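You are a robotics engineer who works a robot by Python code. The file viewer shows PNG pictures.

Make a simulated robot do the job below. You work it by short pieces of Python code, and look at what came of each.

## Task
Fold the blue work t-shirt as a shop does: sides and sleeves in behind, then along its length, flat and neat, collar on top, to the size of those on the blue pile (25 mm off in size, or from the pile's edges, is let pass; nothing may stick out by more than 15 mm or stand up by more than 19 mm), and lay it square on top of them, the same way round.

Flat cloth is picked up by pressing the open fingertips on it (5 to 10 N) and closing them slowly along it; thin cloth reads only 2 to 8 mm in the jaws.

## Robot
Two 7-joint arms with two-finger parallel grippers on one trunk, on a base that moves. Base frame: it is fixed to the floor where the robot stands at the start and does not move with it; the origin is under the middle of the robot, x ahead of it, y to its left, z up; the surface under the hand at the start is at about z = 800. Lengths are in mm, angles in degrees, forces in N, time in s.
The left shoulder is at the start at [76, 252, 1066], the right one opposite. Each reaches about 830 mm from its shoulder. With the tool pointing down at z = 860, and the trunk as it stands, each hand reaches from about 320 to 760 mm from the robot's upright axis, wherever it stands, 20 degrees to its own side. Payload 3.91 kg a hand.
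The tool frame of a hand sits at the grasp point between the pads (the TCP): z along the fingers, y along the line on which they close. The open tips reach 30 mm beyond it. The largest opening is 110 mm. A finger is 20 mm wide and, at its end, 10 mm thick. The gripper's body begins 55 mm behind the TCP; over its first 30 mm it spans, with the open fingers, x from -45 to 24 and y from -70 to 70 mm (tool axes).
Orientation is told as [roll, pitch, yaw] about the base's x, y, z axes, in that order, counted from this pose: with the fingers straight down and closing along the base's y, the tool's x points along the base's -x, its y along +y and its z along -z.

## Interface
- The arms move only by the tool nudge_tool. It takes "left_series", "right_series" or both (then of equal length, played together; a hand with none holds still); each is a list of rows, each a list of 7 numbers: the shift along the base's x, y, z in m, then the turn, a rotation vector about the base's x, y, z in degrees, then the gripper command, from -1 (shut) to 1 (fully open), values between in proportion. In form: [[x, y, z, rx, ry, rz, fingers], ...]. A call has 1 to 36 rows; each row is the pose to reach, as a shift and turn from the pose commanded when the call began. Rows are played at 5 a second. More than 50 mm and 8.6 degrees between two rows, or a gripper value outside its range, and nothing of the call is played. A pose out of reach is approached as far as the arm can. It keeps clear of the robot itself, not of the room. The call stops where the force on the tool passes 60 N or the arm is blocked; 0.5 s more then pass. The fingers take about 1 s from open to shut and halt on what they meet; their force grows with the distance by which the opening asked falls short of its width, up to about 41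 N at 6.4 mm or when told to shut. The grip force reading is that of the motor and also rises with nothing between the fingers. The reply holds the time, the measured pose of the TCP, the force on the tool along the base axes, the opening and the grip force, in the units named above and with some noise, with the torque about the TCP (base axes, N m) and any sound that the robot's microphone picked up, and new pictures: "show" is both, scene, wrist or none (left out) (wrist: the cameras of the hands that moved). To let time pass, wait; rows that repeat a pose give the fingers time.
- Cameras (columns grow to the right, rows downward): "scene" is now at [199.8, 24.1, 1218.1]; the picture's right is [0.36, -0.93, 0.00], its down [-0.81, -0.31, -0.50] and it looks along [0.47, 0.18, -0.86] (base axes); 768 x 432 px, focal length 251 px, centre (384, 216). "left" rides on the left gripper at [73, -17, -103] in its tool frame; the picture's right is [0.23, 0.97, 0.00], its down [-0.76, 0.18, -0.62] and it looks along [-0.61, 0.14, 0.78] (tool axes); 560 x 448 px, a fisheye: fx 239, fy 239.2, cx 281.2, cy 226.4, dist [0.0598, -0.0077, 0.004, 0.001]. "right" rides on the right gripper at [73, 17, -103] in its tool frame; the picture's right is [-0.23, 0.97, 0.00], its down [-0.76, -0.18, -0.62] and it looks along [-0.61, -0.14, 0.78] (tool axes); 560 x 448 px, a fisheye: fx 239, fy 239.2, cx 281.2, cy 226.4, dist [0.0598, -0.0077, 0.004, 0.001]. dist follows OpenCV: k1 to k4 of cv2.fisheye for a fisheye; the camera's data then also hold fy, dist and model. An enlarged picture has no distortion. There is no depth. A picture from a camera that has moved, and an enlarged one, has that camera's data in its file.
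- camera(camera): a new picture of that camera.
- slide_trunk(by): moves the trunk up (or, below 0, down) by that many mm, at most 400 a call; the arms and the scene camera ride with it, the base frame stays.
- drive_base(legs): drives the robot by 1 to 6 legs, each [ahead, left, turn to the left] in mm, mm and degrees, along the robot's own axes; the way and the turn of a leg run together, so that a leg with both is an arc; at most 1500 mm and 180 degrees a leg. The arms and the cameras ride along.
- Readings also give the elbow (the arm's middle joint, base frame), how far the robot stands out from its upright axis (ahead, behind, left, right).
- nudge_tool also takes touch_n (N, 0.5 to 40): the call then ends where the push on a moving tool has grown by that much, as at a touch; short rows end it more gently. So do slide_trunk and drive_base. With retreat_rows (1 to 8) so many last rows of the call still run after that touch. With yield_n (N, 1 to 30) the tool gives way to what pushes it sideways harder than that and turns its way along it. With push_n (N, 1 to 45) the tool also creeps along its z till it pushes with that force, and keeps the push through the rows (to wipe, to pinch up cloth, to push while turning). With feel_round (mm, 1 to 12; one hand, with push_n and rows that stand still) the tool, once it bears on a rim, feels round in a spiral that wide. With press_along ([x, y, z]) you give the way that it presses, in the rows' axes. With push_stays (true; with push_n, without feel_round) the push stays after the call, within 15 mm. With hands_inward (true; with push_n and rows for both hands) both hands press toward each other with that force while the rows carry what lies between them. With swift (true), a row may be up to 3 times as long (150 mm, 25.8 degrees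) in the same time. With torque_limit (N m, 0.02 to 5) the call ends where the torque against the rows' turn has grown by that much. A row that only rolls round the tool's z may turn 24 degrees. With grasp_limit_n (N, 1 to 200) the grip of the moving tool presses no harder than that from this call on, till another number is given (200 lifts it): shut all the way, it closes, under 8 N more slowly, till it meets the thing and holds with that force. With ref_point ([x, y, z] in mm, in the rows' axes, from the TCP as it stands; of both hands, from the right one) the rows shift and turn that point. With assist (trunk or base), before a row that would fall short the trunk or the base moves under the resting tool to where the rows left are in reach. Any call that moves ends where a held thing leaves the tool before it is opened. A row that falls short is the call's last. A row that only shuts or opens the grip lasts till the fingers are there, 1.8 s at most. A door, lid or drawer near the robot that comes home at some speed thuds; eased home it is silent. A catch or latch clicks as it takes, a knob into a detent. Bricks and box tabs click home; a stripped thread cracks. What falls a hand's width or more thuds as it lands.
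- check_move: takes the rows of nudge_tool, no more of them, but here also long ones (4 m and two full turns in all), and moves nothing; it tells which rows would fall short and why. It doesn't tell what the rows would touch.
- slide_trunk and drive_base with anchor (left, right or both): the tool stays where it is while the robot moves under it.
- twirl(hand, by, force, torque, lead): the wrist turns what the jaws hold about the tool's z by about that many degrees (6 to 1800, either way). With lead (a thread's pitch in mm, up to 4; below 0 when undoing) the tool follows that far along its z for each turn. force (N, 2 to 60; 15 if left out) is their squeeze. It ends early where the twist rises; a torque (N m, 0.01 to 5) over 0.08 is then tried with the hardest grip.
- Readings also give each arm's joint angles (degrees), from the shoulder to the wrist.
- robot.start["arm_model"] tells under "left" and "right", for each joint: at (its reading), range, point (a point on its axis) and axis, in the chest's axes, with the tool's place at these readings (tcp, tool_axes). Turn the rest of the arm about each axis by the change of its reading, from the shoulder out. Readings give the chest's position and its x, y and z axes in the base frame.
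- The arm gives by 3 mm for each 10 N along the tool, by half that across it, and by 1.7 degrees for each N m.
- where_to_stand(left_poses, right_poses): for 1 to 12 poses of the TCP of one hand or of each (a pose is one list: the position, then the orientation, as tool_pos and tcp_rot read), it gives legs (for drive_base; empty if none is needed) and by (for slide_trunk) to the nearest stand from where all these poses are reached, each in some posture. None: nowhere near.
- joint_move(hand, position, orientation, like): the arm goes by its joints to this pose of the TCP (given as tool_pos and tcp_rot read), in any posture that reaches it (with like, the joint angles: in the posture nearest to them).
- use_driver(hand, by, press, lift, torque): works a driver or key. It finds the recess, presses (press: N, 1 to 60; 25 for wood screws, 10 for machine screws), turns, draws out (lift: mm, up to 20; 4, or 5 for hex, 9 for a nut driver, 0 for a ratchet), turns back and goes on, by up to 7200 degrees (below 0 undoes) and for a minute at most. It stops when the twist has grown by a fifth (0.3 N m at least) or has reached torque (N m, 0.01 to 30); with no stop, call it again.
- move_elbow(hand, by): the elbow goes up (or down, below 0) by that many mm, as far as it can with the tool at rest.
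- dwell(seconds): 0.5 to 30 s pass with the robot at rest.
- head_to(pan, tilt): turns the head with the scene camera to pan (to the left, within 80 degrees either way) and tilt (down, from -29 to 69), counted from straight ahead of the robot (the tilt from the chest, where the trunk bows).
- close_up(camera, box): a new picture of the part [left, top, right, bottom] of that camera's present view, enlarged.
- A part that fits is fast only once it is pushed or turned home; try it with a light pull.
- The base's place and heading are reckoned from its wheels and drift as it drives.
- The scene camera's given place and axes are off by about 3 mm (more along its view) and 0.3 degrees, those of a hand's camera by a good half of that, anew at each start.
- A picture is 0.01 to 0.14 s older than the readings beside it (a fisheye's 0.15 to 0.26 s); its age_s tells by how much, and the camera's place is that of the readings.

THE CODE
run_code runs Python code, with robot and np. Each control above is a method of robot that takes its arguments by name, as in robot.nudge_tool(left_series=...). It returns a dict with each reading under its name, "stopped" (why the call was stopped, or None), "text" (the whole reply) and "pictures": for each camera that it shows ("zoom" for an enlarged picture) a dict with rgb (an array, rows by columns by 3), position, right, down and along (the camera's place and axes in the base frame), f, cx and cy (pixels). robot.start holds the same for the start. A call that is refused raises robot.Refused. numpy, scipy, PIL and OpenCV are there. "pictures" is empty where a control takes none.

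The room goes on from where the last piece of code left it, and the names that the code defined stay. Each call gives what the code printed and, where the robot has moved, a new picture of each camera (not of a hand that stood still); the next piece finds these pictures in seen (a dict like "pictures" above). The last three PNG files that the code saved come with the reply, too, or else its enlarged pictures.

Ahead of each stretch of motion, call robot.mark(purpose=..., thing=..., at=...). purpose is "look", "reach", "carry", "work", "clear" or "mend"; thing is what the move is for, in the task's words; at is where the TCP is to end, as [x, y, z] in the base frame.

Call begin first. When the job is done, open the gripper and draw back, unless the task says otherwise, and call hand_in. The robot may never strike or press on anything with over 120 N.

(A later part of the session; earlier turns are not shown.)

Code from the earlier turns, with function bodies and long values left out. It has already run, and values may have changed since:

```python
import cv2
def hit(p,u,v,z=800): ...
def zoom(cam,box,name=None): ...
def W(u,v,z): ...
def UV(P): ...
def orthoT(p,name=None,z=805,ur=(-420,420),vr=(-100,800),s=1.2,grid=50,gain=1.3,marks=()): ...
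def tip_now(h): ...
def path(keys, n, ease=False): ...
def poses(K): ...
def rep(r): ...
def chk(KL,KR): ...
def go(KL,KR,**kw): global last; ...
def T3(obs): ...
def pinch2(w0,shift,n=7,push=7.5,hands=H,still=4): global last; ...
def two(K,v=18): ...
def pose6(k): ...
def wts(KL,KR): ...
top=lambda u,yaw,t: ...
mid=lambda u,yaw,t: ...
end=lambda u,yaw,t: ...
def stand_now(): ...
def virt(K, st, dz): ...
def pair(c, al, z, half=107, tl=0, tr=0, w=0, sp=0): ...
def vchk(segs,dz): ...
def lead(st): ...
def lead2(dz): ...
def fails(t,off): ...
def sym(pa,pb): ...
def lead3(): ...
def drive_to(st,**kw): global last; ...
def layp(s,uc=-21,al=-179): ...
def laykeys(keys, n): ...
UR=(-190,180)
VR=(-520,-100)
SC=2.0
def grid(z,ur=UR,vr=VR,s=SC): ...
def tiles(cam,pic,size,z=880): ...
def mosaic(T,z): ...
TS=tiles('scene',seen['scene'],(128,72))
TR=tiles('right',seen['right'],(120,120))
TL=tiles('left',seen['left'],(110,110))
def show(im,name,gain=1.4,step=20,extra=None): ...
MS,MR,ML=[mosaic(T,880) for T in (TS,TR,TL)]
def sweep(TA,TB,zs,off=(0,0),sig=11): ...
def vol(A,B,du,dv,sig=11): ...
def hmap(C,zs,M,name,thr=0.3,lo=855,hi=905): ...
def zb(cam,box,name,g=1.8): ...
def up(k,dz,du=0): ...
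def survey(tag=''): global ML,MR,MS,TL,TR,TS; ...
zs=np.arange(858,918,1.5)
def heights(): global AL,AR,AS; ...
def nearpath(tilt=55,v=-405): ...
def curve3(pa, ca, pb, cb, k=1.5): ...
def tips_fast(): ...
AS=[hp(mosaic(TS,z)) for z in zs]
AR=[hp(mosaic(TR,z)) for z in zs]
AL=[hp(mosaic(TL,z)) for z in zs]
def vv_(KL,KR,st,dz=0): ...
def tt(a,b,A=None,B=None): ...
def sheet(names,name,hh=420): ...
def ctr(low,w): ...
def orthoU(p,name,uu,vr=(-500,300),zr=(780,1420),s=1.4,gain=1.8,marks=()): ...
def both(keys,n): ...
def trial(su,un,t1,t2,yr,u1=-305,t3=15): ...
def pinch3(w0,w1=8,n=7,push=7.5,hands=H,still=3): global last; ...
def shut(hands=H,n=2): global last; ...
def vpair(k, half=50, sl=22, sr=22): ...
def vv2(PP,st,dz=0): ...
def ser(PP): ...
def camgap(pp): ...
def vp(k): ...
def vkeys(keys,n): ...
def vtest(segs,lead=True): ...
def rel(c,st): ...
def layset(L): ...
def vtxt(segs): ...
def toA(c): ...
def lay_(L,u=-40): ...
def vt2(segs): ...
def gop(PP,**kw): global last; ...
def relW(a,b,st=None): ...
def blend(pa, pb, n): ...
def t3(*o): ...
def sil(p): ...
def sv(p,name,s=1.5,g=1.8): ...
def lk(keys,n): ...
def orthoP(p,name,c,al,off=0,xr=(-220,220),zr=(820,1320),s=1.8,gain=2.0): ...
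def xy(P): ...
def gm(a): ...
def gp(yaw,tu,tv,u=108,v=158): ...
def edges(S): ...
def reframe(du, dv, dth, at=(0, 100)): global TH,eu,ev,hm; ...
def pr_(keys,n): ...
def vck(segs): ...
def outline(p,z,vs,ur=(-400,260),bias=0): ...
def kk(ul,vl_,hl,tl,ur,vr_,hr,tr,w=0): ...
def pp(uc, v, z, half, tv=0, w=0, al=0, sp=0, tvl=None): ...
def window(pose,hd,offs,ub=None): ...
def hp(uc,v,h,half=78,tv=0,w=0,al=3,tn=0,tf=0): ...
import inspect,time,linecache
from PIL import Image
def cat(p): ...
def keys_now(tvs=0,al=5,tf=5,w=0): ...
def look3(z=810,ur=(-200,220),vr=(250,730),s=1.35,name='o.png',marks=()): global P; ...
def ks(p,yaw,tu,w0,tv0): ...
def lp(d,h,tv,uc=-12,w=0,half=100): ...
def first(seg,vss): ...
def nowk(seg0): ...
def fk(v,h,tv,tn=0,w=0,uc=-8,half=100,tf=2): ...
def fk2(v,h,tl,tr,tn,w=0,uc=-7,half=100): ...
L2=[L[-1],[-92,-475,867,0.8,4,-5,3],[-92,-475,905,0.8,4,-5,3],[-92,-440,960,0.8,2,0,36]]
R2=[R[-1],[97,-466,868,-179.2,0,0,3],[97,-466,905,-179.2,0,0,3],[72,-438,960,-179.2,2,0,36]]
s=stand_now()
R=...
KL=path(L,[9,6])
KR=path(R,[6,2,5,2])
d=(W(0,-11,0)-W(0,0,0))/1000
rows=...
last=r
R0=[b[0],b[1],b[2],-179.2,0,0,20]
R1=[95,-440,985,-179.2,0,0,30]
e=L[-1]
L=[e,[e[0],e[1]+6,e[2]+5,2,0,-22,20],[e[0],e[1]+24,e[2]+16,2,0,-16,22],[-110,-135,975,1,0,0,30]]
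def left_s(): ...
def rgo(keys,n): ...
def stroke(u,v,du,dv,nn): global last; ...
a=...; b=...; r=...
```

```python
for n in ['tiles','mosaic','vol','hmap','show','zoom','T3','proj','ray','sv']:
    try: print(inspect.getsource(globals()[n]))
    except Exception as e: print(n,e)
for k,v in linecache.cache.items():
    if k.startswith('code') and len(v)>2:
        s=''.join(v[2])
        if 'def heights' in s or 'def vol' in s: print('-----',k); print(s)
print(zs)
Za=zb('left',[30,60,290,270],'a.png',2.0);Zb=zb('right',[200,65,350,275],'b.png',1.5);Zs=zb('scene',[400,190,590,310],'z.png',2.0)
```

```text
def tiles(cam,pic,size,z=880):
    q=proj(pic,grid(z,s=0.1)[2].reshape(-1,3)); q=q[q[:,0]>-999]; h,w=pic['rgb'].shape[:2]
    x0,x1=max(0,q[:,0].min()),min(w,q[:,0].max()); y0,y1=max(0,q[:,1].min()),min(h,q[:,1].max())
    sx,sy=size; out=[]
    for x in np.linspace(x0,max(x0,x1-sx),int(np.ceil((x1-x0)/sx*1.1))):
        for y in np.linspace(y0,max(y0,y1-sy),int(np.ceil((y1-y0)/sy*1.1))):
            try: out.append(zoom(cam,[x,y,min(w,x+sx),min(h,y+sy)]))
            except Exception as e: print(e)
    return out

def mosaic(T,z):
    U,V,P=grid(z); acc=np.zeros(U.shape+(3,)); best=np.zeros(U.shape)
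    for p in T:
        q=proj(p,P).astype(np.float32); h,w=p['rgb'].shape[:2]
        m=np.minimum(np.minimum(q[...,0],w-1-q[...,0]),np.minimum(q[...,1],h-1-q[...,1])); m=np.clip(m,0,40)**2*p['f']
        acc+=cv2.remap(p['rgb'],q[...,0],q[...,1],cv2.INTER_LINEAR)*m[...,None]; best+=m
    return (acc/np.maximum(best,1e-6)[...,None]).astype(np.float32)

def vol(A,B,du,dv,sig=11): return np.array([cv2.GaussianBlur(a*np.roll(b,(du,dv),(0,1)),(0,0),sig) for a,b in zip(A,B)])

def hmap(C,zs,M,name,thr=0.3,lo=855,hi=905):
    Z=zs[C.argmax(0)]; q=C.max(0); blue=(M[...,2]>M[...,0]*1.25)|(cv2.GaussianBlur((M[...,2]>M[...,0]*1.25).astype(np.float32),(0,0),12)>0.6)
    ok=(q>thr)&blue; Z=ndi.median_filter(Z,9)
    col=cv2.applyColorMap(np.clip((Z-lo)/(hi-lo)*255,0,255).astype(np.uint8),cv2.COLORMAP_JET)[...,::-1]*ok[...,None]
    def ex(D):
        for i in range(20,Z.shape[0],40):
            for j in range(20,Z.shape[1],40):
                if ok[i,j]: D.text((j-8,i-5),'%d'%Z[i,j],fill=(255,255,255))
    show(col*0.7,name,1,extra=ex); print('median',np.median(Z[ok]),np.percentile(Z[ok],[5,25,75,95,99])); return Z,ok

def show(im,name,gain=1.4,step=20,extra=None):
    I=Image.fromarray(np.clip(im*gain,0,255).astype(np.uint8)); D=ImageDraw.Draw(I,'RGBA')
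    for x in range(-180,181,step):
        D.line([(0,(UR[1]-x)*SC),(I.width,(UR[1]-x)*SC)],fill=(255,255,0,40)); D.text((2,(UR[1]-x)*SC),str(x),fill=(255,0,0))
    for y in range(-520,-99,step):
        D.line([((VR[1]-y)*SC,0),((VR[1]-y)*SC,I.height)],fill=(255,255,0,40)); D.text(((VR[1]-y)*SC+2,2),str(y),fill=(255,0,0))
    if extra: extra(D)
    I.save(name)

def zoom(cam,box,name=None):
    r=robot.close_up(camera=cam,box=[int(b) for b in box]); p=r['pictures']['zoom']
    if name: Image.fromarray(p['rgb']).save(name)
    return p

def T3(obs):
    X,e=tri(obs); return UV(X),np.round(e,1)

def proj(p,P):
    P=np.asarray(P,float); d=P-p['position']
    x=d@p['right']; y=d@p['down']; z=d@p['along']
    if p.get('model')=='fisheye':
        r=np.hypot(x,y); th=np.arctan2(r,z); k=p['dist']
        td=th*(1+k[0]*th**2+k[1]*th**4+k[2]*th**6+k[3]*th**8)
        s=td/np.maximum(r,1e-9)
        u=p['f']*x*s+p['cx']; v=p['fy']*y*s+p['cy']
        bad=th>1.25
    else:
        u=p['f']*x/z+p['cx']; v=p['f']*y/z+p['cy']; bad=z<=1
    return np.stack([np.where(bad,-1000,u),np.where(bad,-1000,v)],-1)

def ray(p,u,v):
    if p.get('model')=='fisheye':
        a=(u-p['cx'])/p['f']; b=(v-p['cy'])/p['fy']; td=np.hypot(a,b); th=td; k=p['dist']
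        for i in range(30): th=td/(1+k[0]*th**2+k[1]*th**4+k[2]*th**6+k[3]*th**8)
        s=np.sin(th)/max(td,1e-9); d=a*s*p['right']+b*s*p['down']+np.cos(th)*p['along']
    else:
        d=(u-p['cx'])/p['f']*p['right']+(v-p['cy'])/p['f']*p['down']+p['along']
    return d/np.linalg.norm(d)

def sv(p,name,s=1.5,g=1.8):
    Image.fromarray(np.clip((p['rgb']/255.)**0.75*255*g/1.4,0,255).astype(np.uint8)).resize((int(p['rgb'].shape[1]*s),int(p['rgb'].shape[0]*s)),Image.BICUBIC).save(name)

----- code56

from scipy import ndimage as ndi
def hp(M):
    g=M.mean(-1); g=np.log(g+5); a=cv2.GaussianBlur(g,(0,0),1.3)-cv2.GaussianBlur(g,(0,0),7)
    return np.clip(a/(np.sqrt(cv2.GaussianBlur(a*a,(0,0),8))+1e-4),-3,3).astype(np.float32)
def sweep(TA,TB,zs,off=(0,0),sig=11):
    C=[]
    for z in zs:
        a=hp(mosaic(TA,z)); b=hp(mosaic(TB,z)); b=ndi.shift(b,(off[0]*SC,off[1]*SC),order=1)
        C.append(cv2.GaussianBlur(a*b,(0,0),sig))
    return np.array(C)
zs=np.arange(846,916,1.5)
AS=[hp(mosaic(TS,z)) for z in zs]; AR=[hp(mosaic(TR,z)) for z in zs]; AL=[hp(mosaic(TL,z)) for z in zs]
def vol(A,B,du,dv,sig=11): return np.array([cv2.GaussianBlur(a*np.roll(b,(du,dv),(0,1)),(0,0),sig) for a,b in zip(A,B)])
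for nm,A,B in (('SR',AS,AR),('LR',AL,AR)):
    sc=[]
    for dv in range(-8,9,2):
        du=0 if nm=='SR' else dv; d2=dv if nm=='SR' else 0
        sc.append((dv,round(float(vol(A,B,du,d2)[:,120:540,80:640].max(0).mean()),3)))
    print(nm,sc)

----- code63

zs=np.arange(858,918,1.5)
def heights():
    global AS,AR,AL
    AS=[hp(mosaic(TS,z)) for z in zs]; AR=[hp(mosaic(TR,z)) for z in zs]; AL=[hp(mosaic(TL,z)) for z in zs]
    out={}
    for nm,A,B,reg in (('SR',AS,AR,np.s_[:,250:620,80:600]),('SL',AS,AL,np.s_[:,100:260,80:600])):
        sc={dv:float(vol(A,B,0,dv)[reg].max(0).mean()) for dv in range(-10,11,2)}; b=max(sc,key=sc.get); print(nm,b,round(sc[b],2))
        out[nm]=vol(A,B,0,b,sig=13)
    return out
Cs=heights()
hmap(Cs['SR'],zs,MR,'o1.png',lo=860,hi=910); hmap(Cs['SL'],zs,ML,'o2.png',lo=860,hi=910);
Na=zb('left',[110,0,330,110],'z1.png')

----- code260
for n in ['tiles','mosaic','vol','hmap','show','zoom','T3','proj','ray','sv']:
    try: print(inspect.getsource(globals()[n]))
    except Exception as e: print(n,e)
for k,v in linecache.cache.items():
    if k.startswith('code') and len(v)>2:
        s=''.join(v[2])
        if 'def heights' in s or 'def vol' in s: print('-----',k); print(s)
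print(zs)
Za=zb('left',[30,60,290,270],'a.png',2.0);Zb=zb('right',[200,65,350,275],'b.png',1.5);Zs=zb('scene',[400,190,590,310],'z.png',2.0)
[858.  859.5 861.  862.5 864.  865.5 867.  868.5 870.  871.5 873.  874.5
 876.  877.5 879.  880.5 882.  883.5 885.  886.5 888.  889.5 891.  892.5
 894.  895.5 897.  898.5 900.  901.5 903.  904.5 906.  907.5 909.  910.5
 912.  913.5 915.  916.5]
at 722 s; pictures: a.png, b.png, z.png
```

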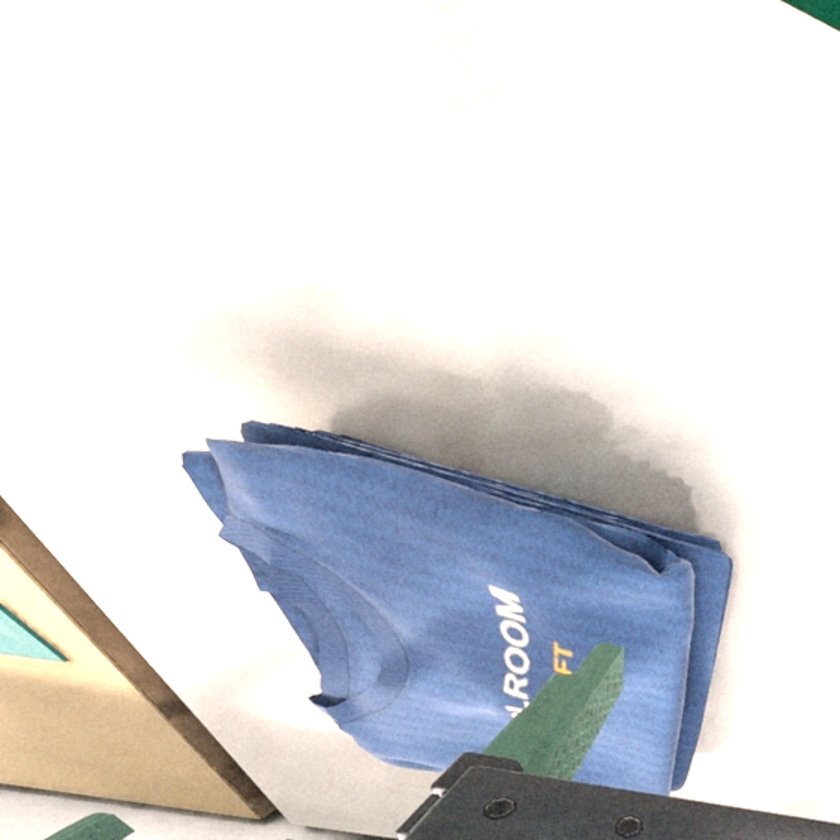

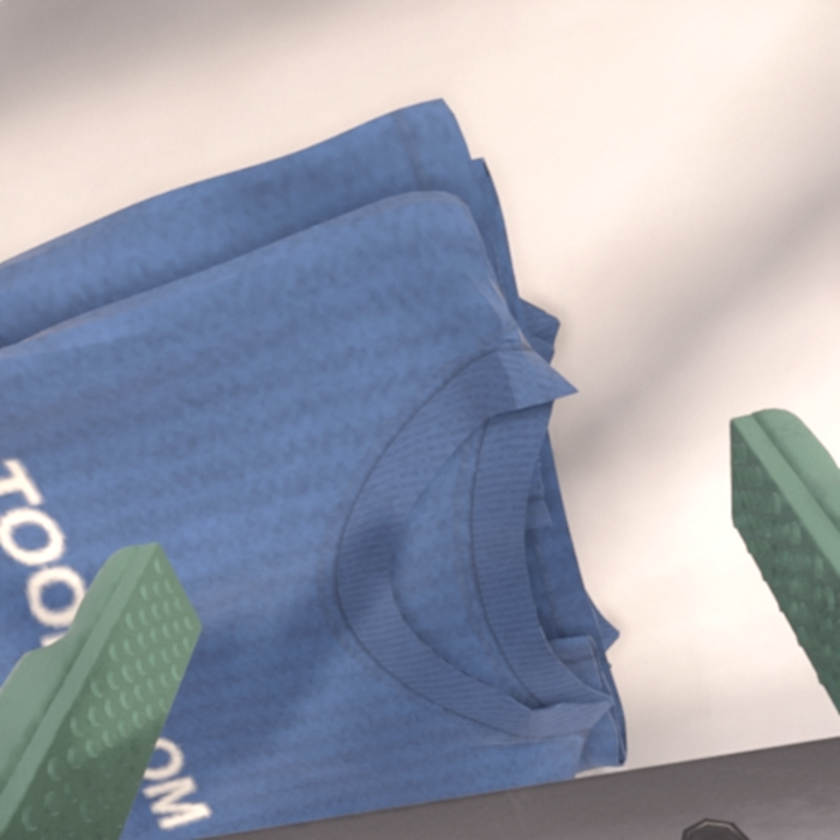

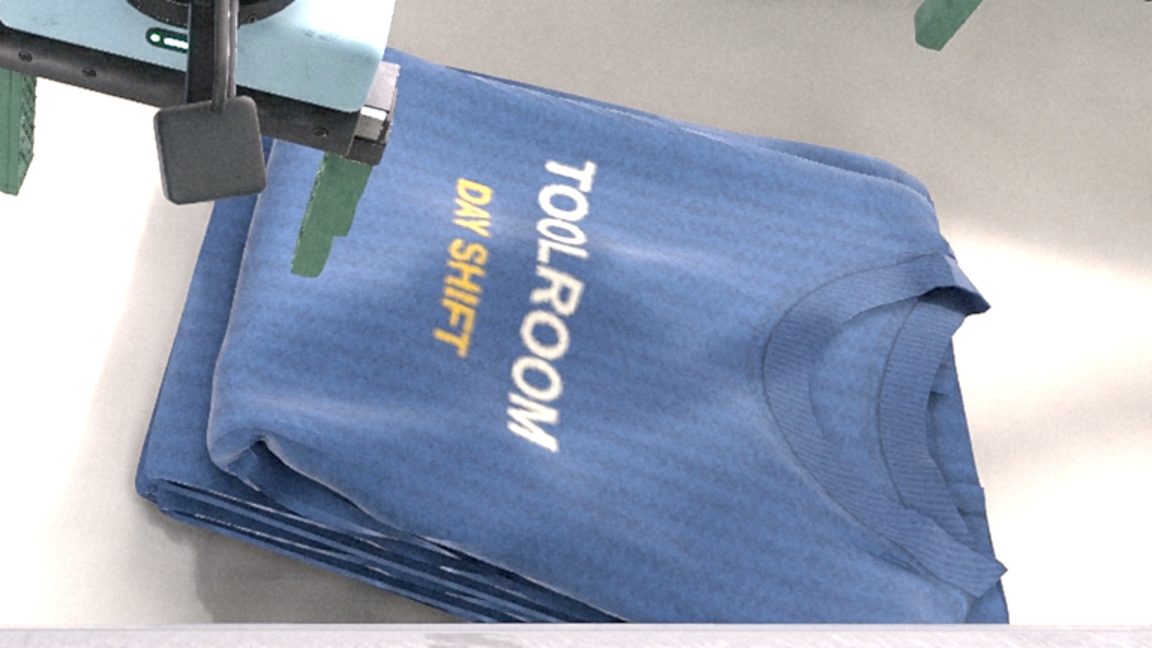

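```python
def o(Z,x,y): return (Z,x/1.5,y/1.5)
pts={
 'far collar pt':[o(Za,309,698),o(Zb,578,391),o(Zs,990,308)],
 'near collar pt':[o(Za,220,532),o(Zb,613,703),o(Zs,1007,570)],
 'far collar seam':[o(Zb,522,342),o(Zs,951,253)],
 'neck front':[o(Za,411,660),o(Zb,336,572),o(Zs,764,365)],
 'near flap hem in':[o(Zb,596,638),o(Zs,984,488)],
 'M bottom':[o(Za,517,588),o(Zb,208,820),o(Zs,556,450)],
 'near fold hole':[o(Za,661,571),o(Zs,262,441)],
 'pile near fold corner':[o(Za,730,558),o(Zs,137,487)],
}
for k,v in pts.items(): print(k,T3(v))
def hu(Z,x,y,zs_): return [np.round(UV(hit(Z,x/1.5,y/1.5,z))[:2]).tolist() for z in zs_]
print('near shoulder',hu(Za,207,440,(865,872,880)));print('near hem',hu(Za,183,453,(858,865,872)));print('pile near shoulder',hu(Za,243,424,(845,852)))
print('far hem',hu(Zb,442,99,(850,860,870)));print('far hem2',hu(Zb,484,159,(850,860,870)));print('far shoulder',hu(Zb,455,195,(865,872,880)));print('pile far collar',hu(Zb,559,322,(835,845,855)))
def hpf(M):
    g=M.mean(-1); g=np.log(g+5); a=cv2.GaussianBlur(g,(0,0),1.3)-cv2.GaussianBlur(g,(0,0),7)
    return np.clip(a/(np.sqrt(cv2.GaussianBlur(a*a,(0,0),8))+1e-4),-3,3).astype(np.float32)
survey()
print(UR,VR,SC)
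```

```text
far collar pt (array([  63.8, -476.6,  876.2]), array([3.2, 2. , 1.3]))
near collar pt (array([ -72.4, -475.4,  872.6]), array([2.9, 1.2, 2.2]))
far collar seam (array([  86.7, -458.7,  881.5]), array([1.8, 1.8]))
neck front (array([   5.6, -381.5,  862.8]), array([4.5, 5.5, 1.8]))
near flap hem in (array([ -34. , -470. ,  873.4]), array([1.4, 1.4]))
M bottom (array([ -91.4, -284.6,  881.2]), array([8.4, 4.1, 5.8]))
near fold hole (array([-134.5, -169.8,  891.6]), array([1.8, 1.8]))
pile near fold corner (array([-139.4, -123.9,  813.7]), array([3.2, 3.2]))
near shoulder [[-130.0, -460.0], [-132.0, -452.0], [-134.0, -443.0]]
near hem [[-116.0, -488.0], [-118.0, -480.0], [-120.0, -471.0]]
pile near shoulder [[-140.0, -455.0], [-142.0, -447.0]]
far hem [[147.0, -449.0], [148.0, -449.0], [148.0, -450.0]]
far hem2 [[130.0, -458.0], [131.0, -458.0], [133.0, -458.0]]
far shoulder [[125.0, -448.0], [126.0, -449.0], [127.0, -449.0]]
pile far collar [[75.0, -475.0], [78.0, -474.0], [81.0, -474.0]]
[array([-420.4, -146.1, 1432.9]), array([ 167. , -455. , 1132.9]), array([-202.7, -127.6, 1153.6])]
(-190, 180) (-520, -100) 2.0
at 722 s; pictures: o1.png, o2.png, o3.png
```

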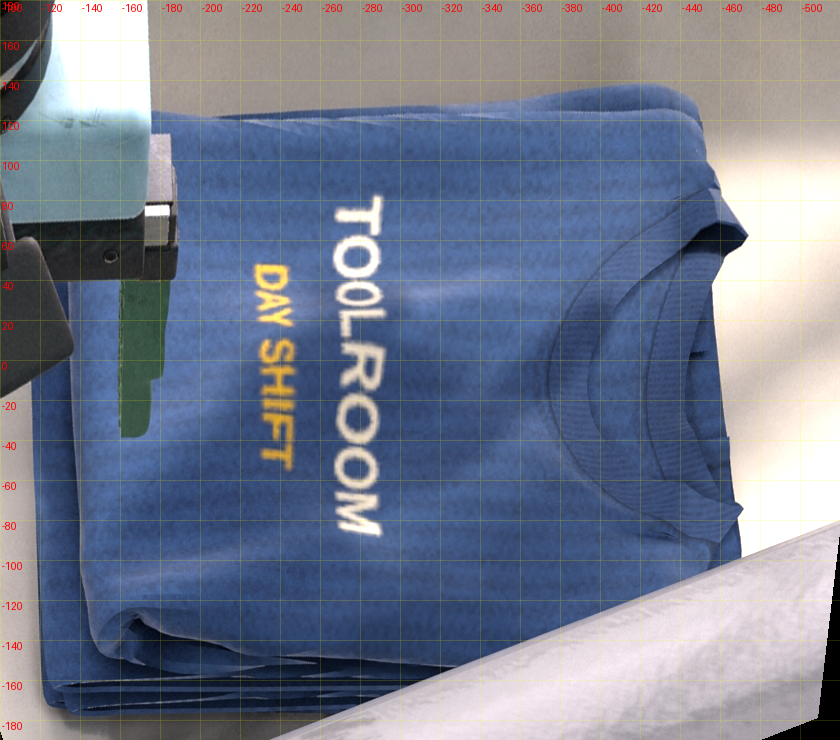

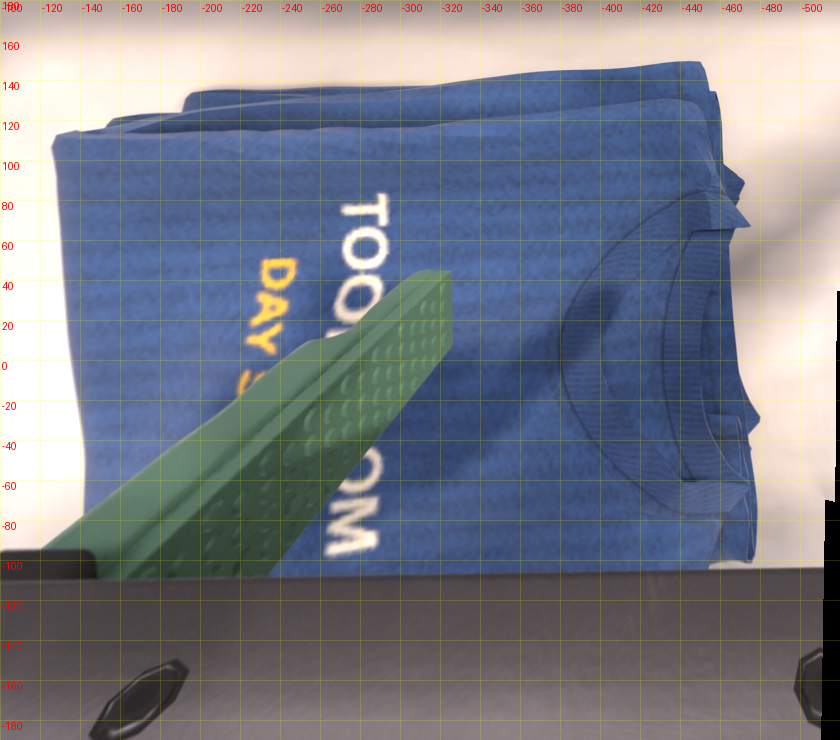

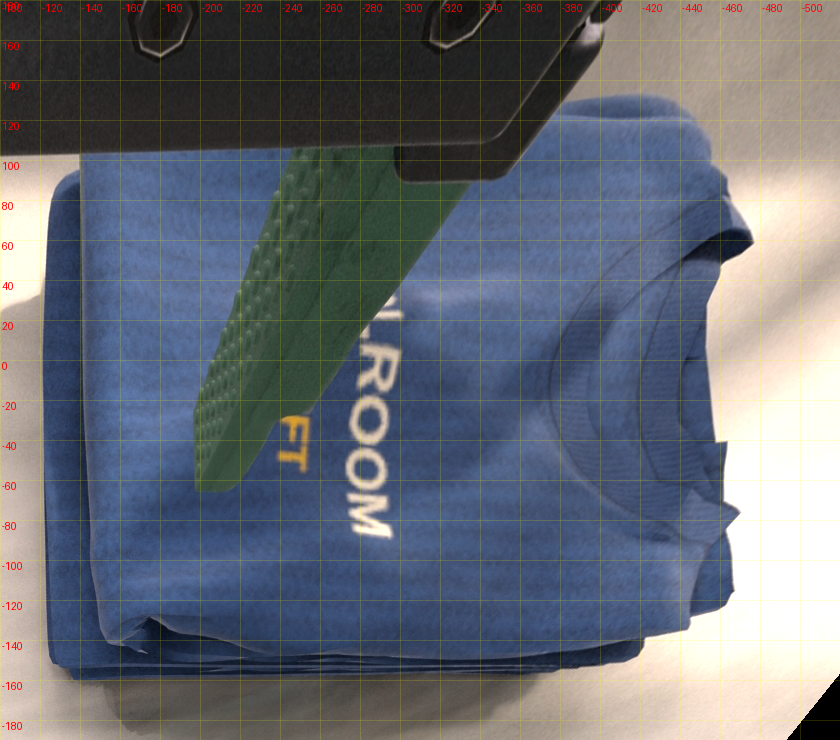

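```python
zs=np.arange(850,916,1.5)
def heights():
    global AS,AR,AL
    AS=[hpf(mosaic(TS,z)) for z in zs]; AR=[hpf(mosaic(TR,z)) for z in zs]; AL=[hpf(mosaic(TL,z)) for z in zs]
    out={}
    for nm,A,B,reg in (('SR',AS,AR,np.s_[:,130:300,150:680]),('SL',AS,AL,np.s_[:,250:620,420:680])):
        sc={dv:float(vol(A,B,0,dv)[reg].max(0).mean()) for dv in range(-12,13,2)}; b=max(sc,key=sc.get); print(nm,b,round(sc[b],2))
        out[nm]=vol(A,B,0,b,sig=13)
    return out
Cs=heights()
hmap(Cs['SR'],zs,MR,'o1.png',lo=860,hi=910); hmap(Cs['SL'],zs,ML,'o2.png',lo=860,hi=910);
zb('scene',[410,235,480,305],'z.png',2.0);
```

```text
SR 0 0.52
SL -2 0.57
median 875.5 [857.5 869.5 878.5 902.5 914.5]
median 883.0 [854.5 872.5 887.5 898.  907. ]
at 722 s; pictures: o1.png, o2.png, z.png
```

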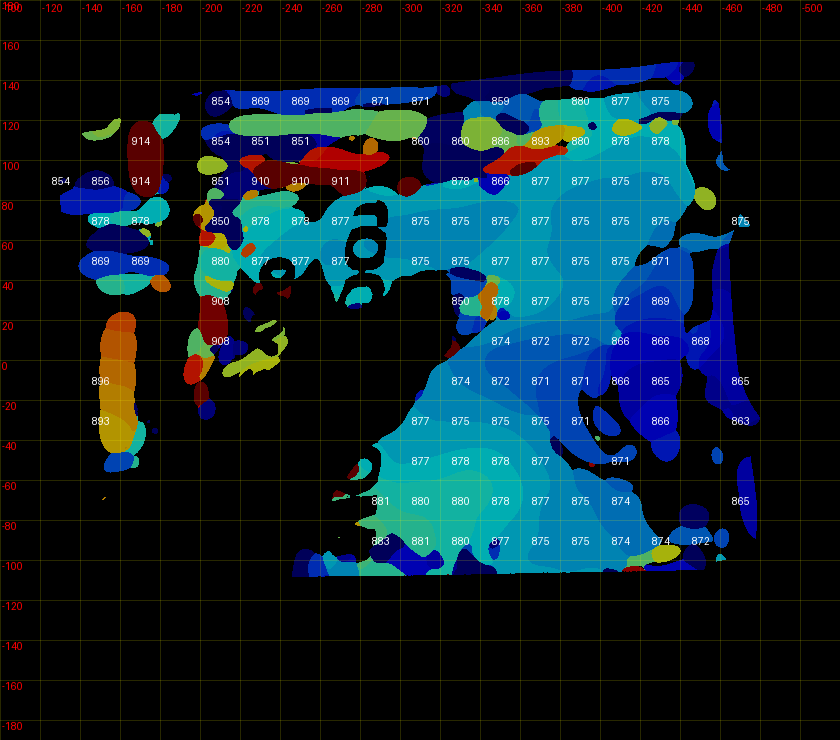

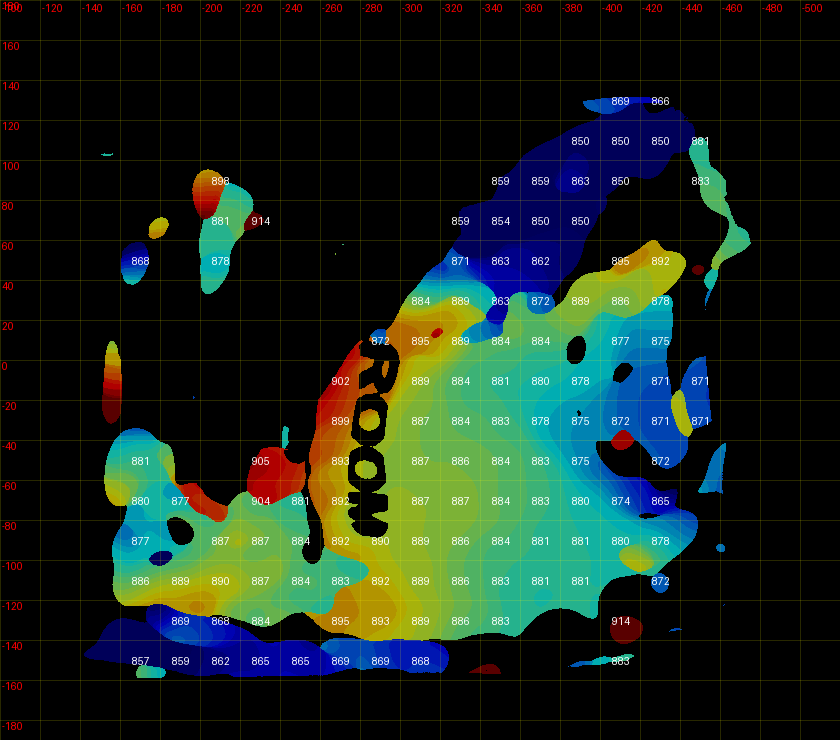

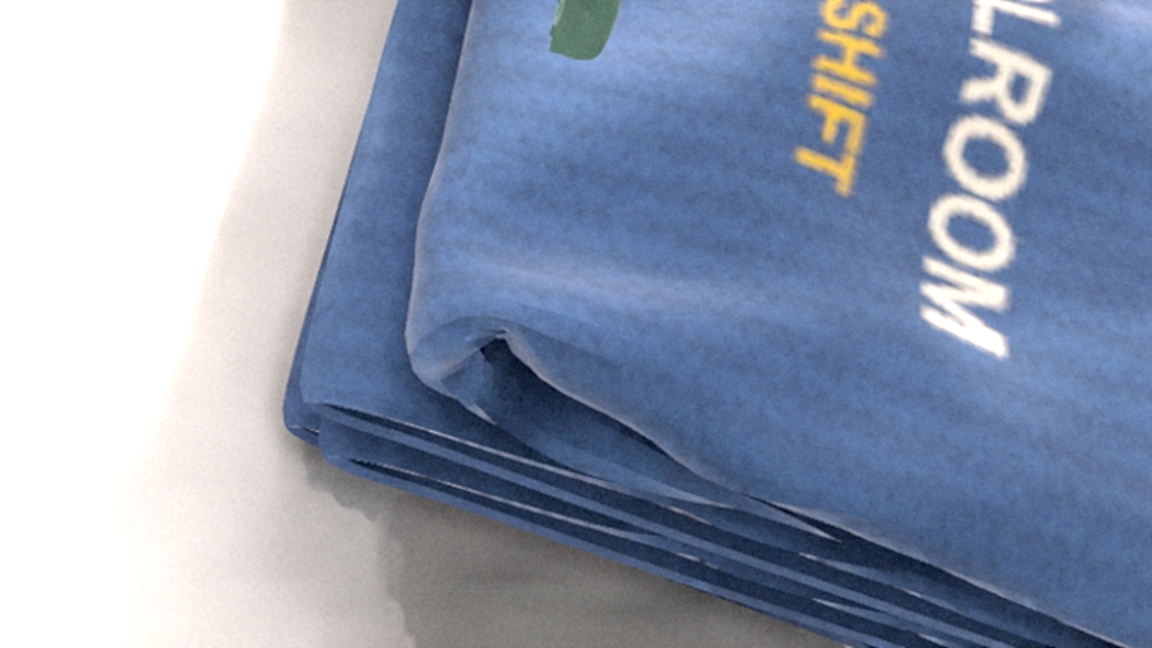

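```python
a=tip_now('left');b=tip_now('right')
L=[[a[0],a[1],a[2],1,0,0,100],[-105,-150,930,1,0,-11.4,42],[-105,-154,895,1,0,-11.4,38],[-105,-154.5,868,1,0,-11.4,38]]
R=[[b[0],b[1],b[2],-179.2,0,0,100],[80,-165,950,-179,0,-11.4,42],[80,-150,895,-179,0,-11.4,38],[80,-150,868,-179,0,-11.4,38]]
KL=path(L,[7,2,2]);KR=path(R,[7,2,2]); t=chk(KL,KR)
if 'every row' in t:
    robot.mark(purpose='mend',thing='fold of the folded blue work t-shirt',at=[float(x) for x in W(-105,-149,897)])
    r=go(KL,KR,show='none')
    zb('left',[190,100,400,280],'a.png',2.0);zb('right',[170,90,390,280],'b.png',1.6)
    look3(z=872,ur=(-220,200),vr=(-530,-50))
```

```text
every row is in reach
stopped None t 725.0
left tip [-105.2 -155.7  867.7] rot [-11.4, -0.1, -6.6] F(uvz) [-1.3 -0.1  1.1] w 38.2 g 0.0 q [76.4, -1.8, -93.0, 76.1, -104.6, 73.0, -122.1]
right tip [  80.3 -150.4  867.4] rot [11.7, -0.2, 173.7] F(uvz) [-1.   0.5  0.8] w 38.0 g 0.1 q [80.2, 14.7, -88.2, 52.4, -108.0, 87.5, 59.9]
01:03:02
at 725 s; pictures: scene, right, left, a.png, b.png, o.png
```

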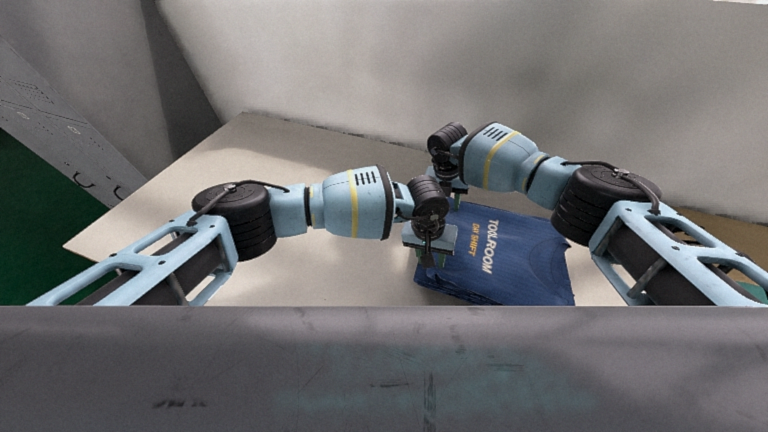

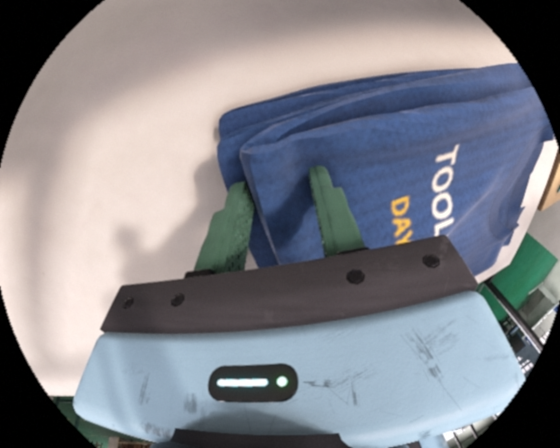

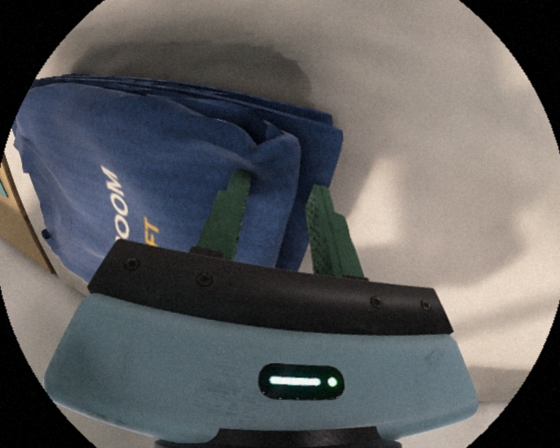

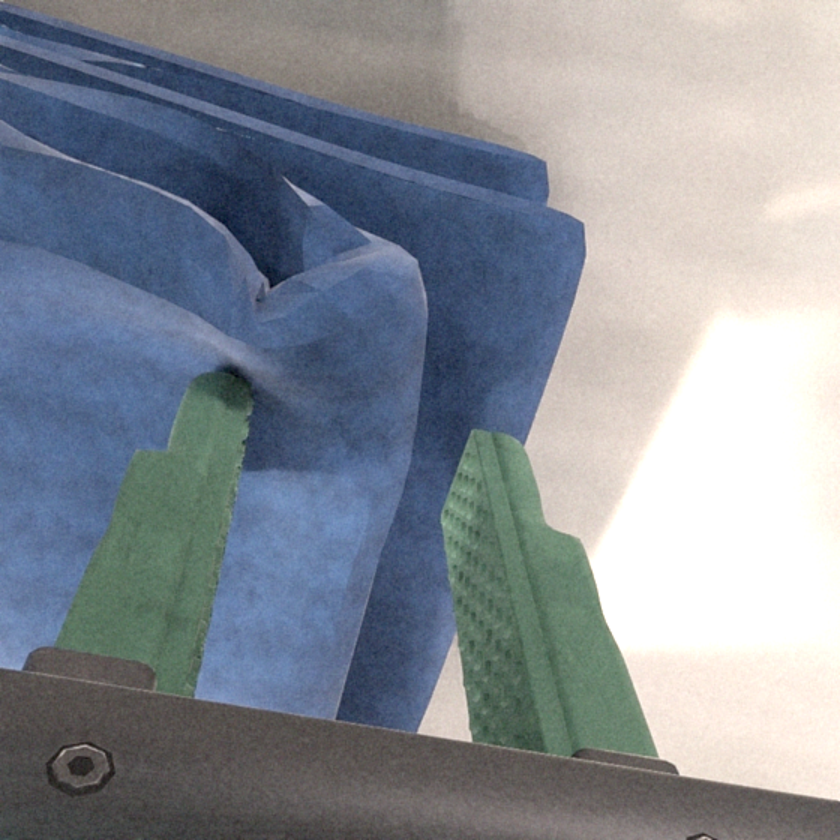

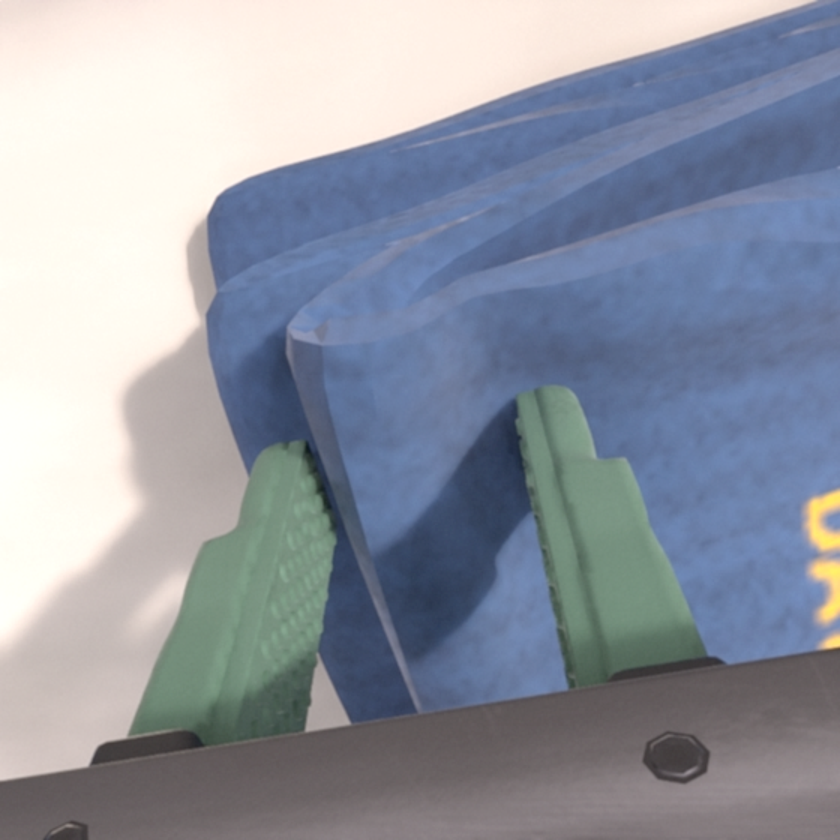

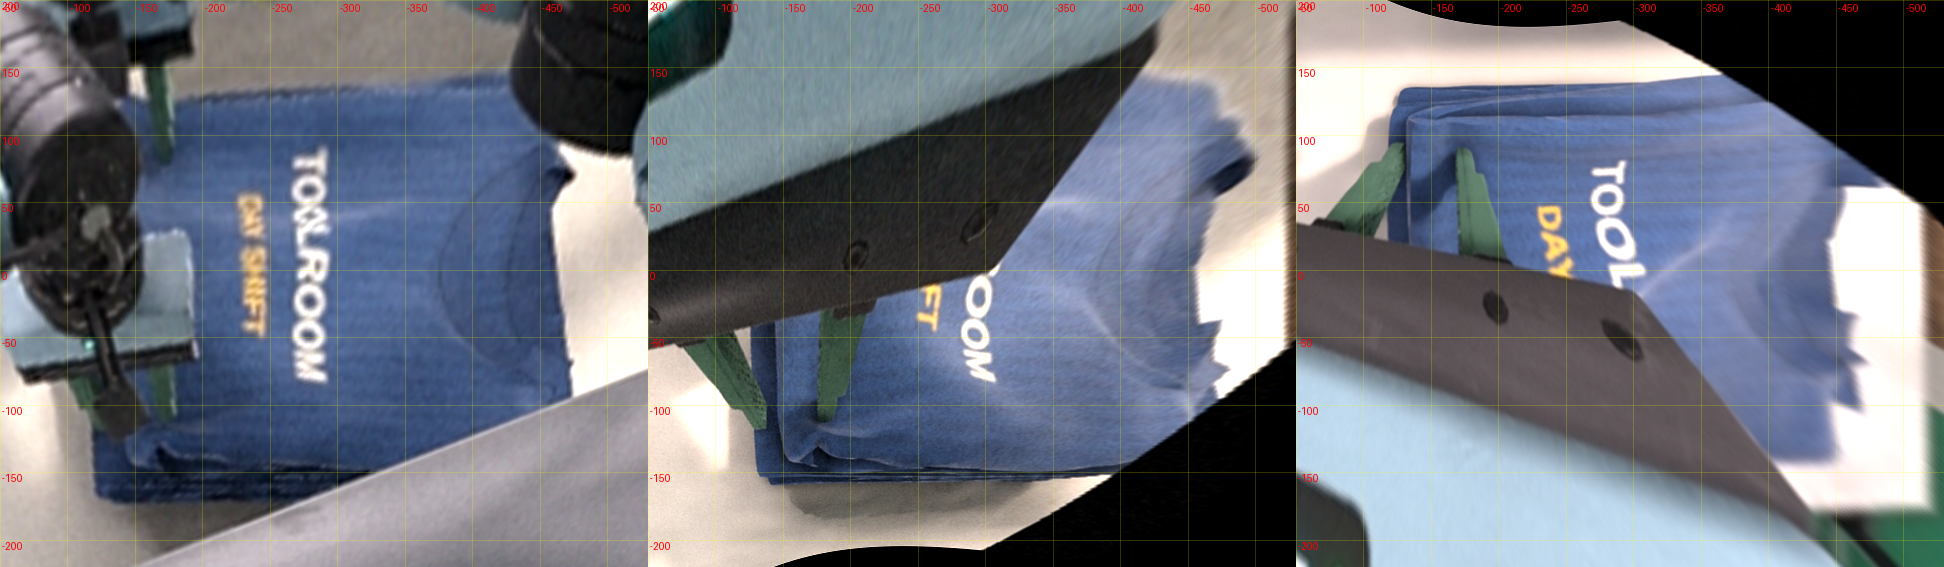

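```python
a=tip_now('left');b=tip_now('right')
def ks2(p,yaw,w0=38,off=10.0):
    th0=np.arcsin(off/(w0+10)); vin=p[1]-w0/2*np.cos(th0); zin=p[2]+w0/2*np.sin(th0)
    out=[[p[0],p[1],p[2],yaw,0,-11.4,w0]]
    for w in (w0,30,22,15,10):
        th=np.arcsin(min(off/(w+10),0.44)); out.append([p[0],vin+w/2*np.cos(th),zin-w/2*np.sin(th),yaw,0,-np.degrees(th),w])
    return out
n=[5,2,2,2,2]
KL=path(ks2(a,1),n);KR=path(ks2(b,-179),n); t=chk(KL,KR)
r=go(KL,KR,show='none',push_n=6)
r=robot.nudge_tool(left_series=[[0,0,0,0,0,0,-1]]*2,right_series=[[0,0,0,0,0,0,-1]]*2,grasp_limit_n=200,show='none'); last=r; rep(r)
zb('left',[190,100,400,280],'a.png',2.0);zb('right',[170,90,390,280],'b.png',1.6);
```

```text
every row is in reach
stopped None t 728.1
left tip [-105.3 -169.9  864.2] rot [-25.9, 0.8, -5.9] F(uvz) [-2.   2.1  4.5] w 10.8 g 5.8 q [70.9, 2.9, -87.8, 76.6, -99.7, 64.4, -129.9]
right tip [  79.2 -163.3  864.3] rot [25.6, -0.4, 173.7] F(uvz) [-1.6  2.4  5.3] w 10.8 g 13.8 q [80.7, 4.4, -93.8, 36.7, -110.8, 94.5, 55.8]
stopped None t 733.6
left tip [-104.8 -170.8  866.1] rot [-26.2, 0.6, -5.9] F(uvz) [-1.5  1.7  6.3] w 6.2 g 19.1 q [70.9, 3.0, -87.7, 76.8, -99.6, 64.2, -129.9]
right tip [  79.2 -164.4  866. ] rot [25.8, -0.5, 173.7] F(uvz) [-2.6  0.5  7.5] w 8.2 g 40.7 q [80.8, 4.5, -93.8, 37.0, -110.8, 94.8, 55.8]
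at 734 s; pictures: scene, right, left, a.png, b.png
```

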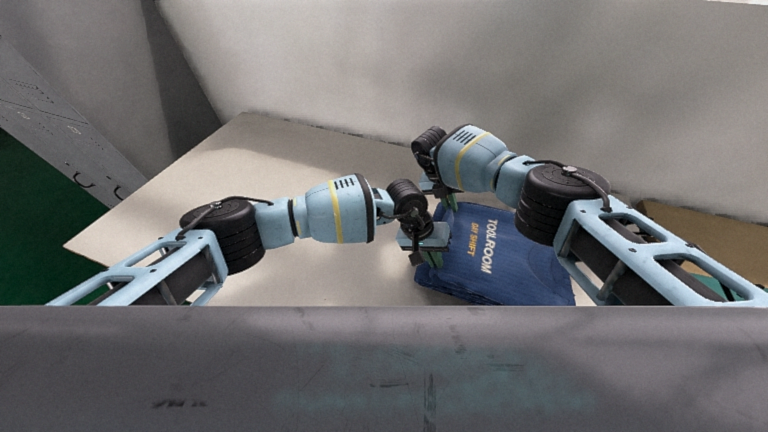

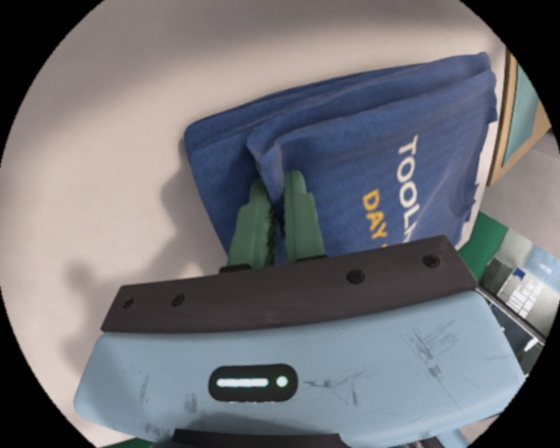

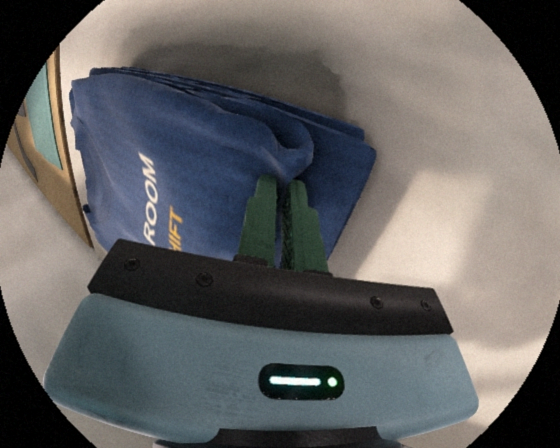

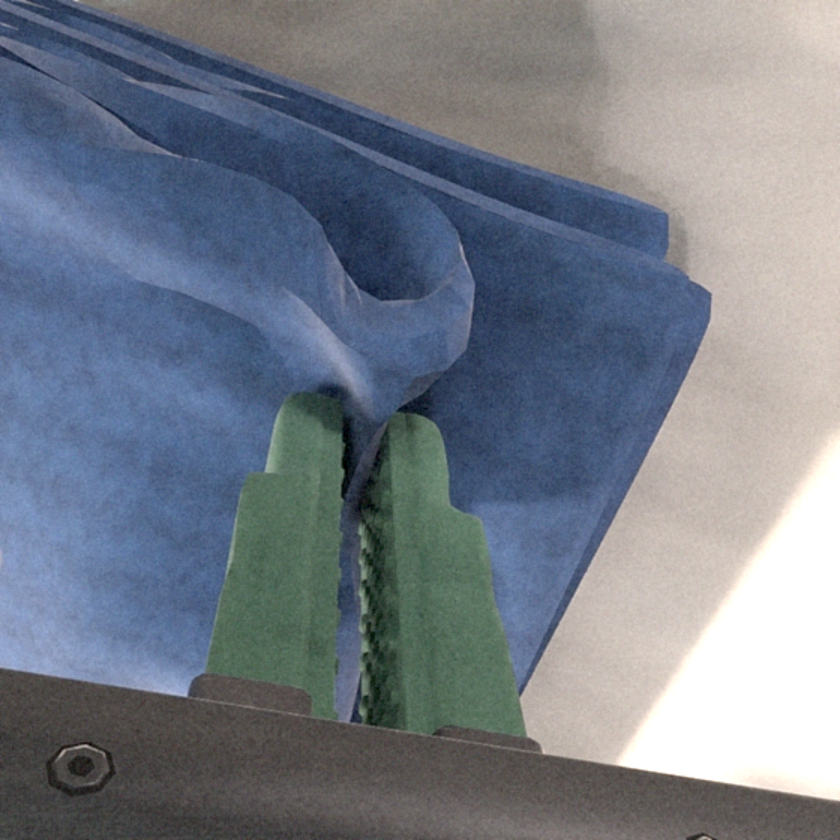

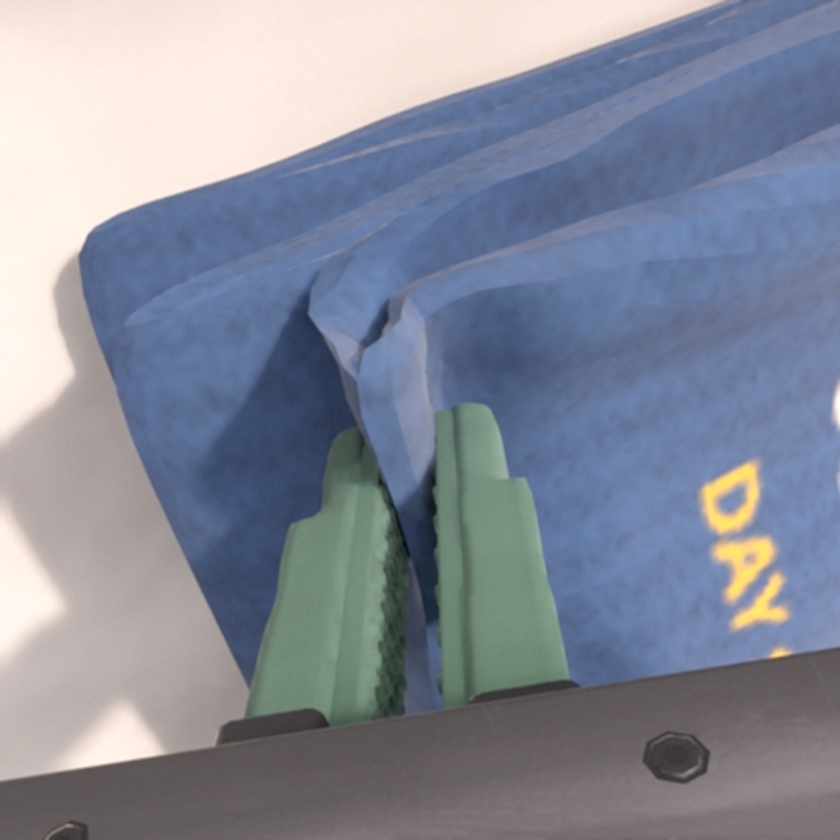

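```python
Zs0=zb('scene',[480,205,600,310],'z0.png',2.0); Zr0=zoom('right',[380,30,520,170]); Zl0=zoom('left',[50,50,170,170])
a=tip_now('left');b=tip_now('right')
L=[[a[0],a[1],a[2],1,0,-26,0],[a[0],a[1]+1,a[2]+6,1,0,-26,0],[a[0],a[1]+24,a[2]+6,-3.5,0,-26,0]]
R=[[b[0],b[1],b[2],-179,0,-26,0],[b[0],b[1]+1,b[2]+6,-179,0,-26,0],[b[0]-0.6,b[1]+9,b[2]+6,-183.5,0,-26,0]]
KL=path(L,[1,6]);KR=path(R,[1,6]); t=chk(KL,KR)
r=go(KL,KR,show='none')
Zs1=zb('scene',[480,205,600,310],'z1.png',2.0); Zr1=zoom('right',[380,30,520,170]); Zl1=zoom('left',[50,50,170,170])
def pair(Zs_,name,z=865,ur=(-180,180),vr=(-520,-330),s=2.2):
    ims=[orthoT(Z,None,z=z,ur=ur,vr=vr,s=s,grid=20,gain=1.5) for Z in Zs_]
    I=Image.new('RGB',(sum(i.width for i in ims),ims[0].height)); x=0
    for i in ims: I.paste(i,(x,0)); x+=i.width
    I.save(name)
pair([Zs0,Zs1],'p1.png'); pair([Zr0,Zr1,Zl0,Zl1],'p2.png')
```

```text
every row is in reach
stopped None t 736.0
left tip [-105.1 -149.1  870.5] rot [-26.2, -1.5, -10.3] F(uvz) [-1.7 -2.8  3.8] w 4.7 g 40.6 q [71.6, 6.2, -87.3, 79.1, -98.4, 64.6, -135.9]
right tip [  80.2 -157.4  869.7] rot [26.3, 1.5, 170.0] F(uvz) [-1.2 -1.1  2.9] w 7.8 g 40.2 q [81.1, 2.1, -93.9, 33.4, -111.2, 95.1, 58.7]
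at 736 s; pictures: scene, right, left, z1.png, p1.png, p2.png
```

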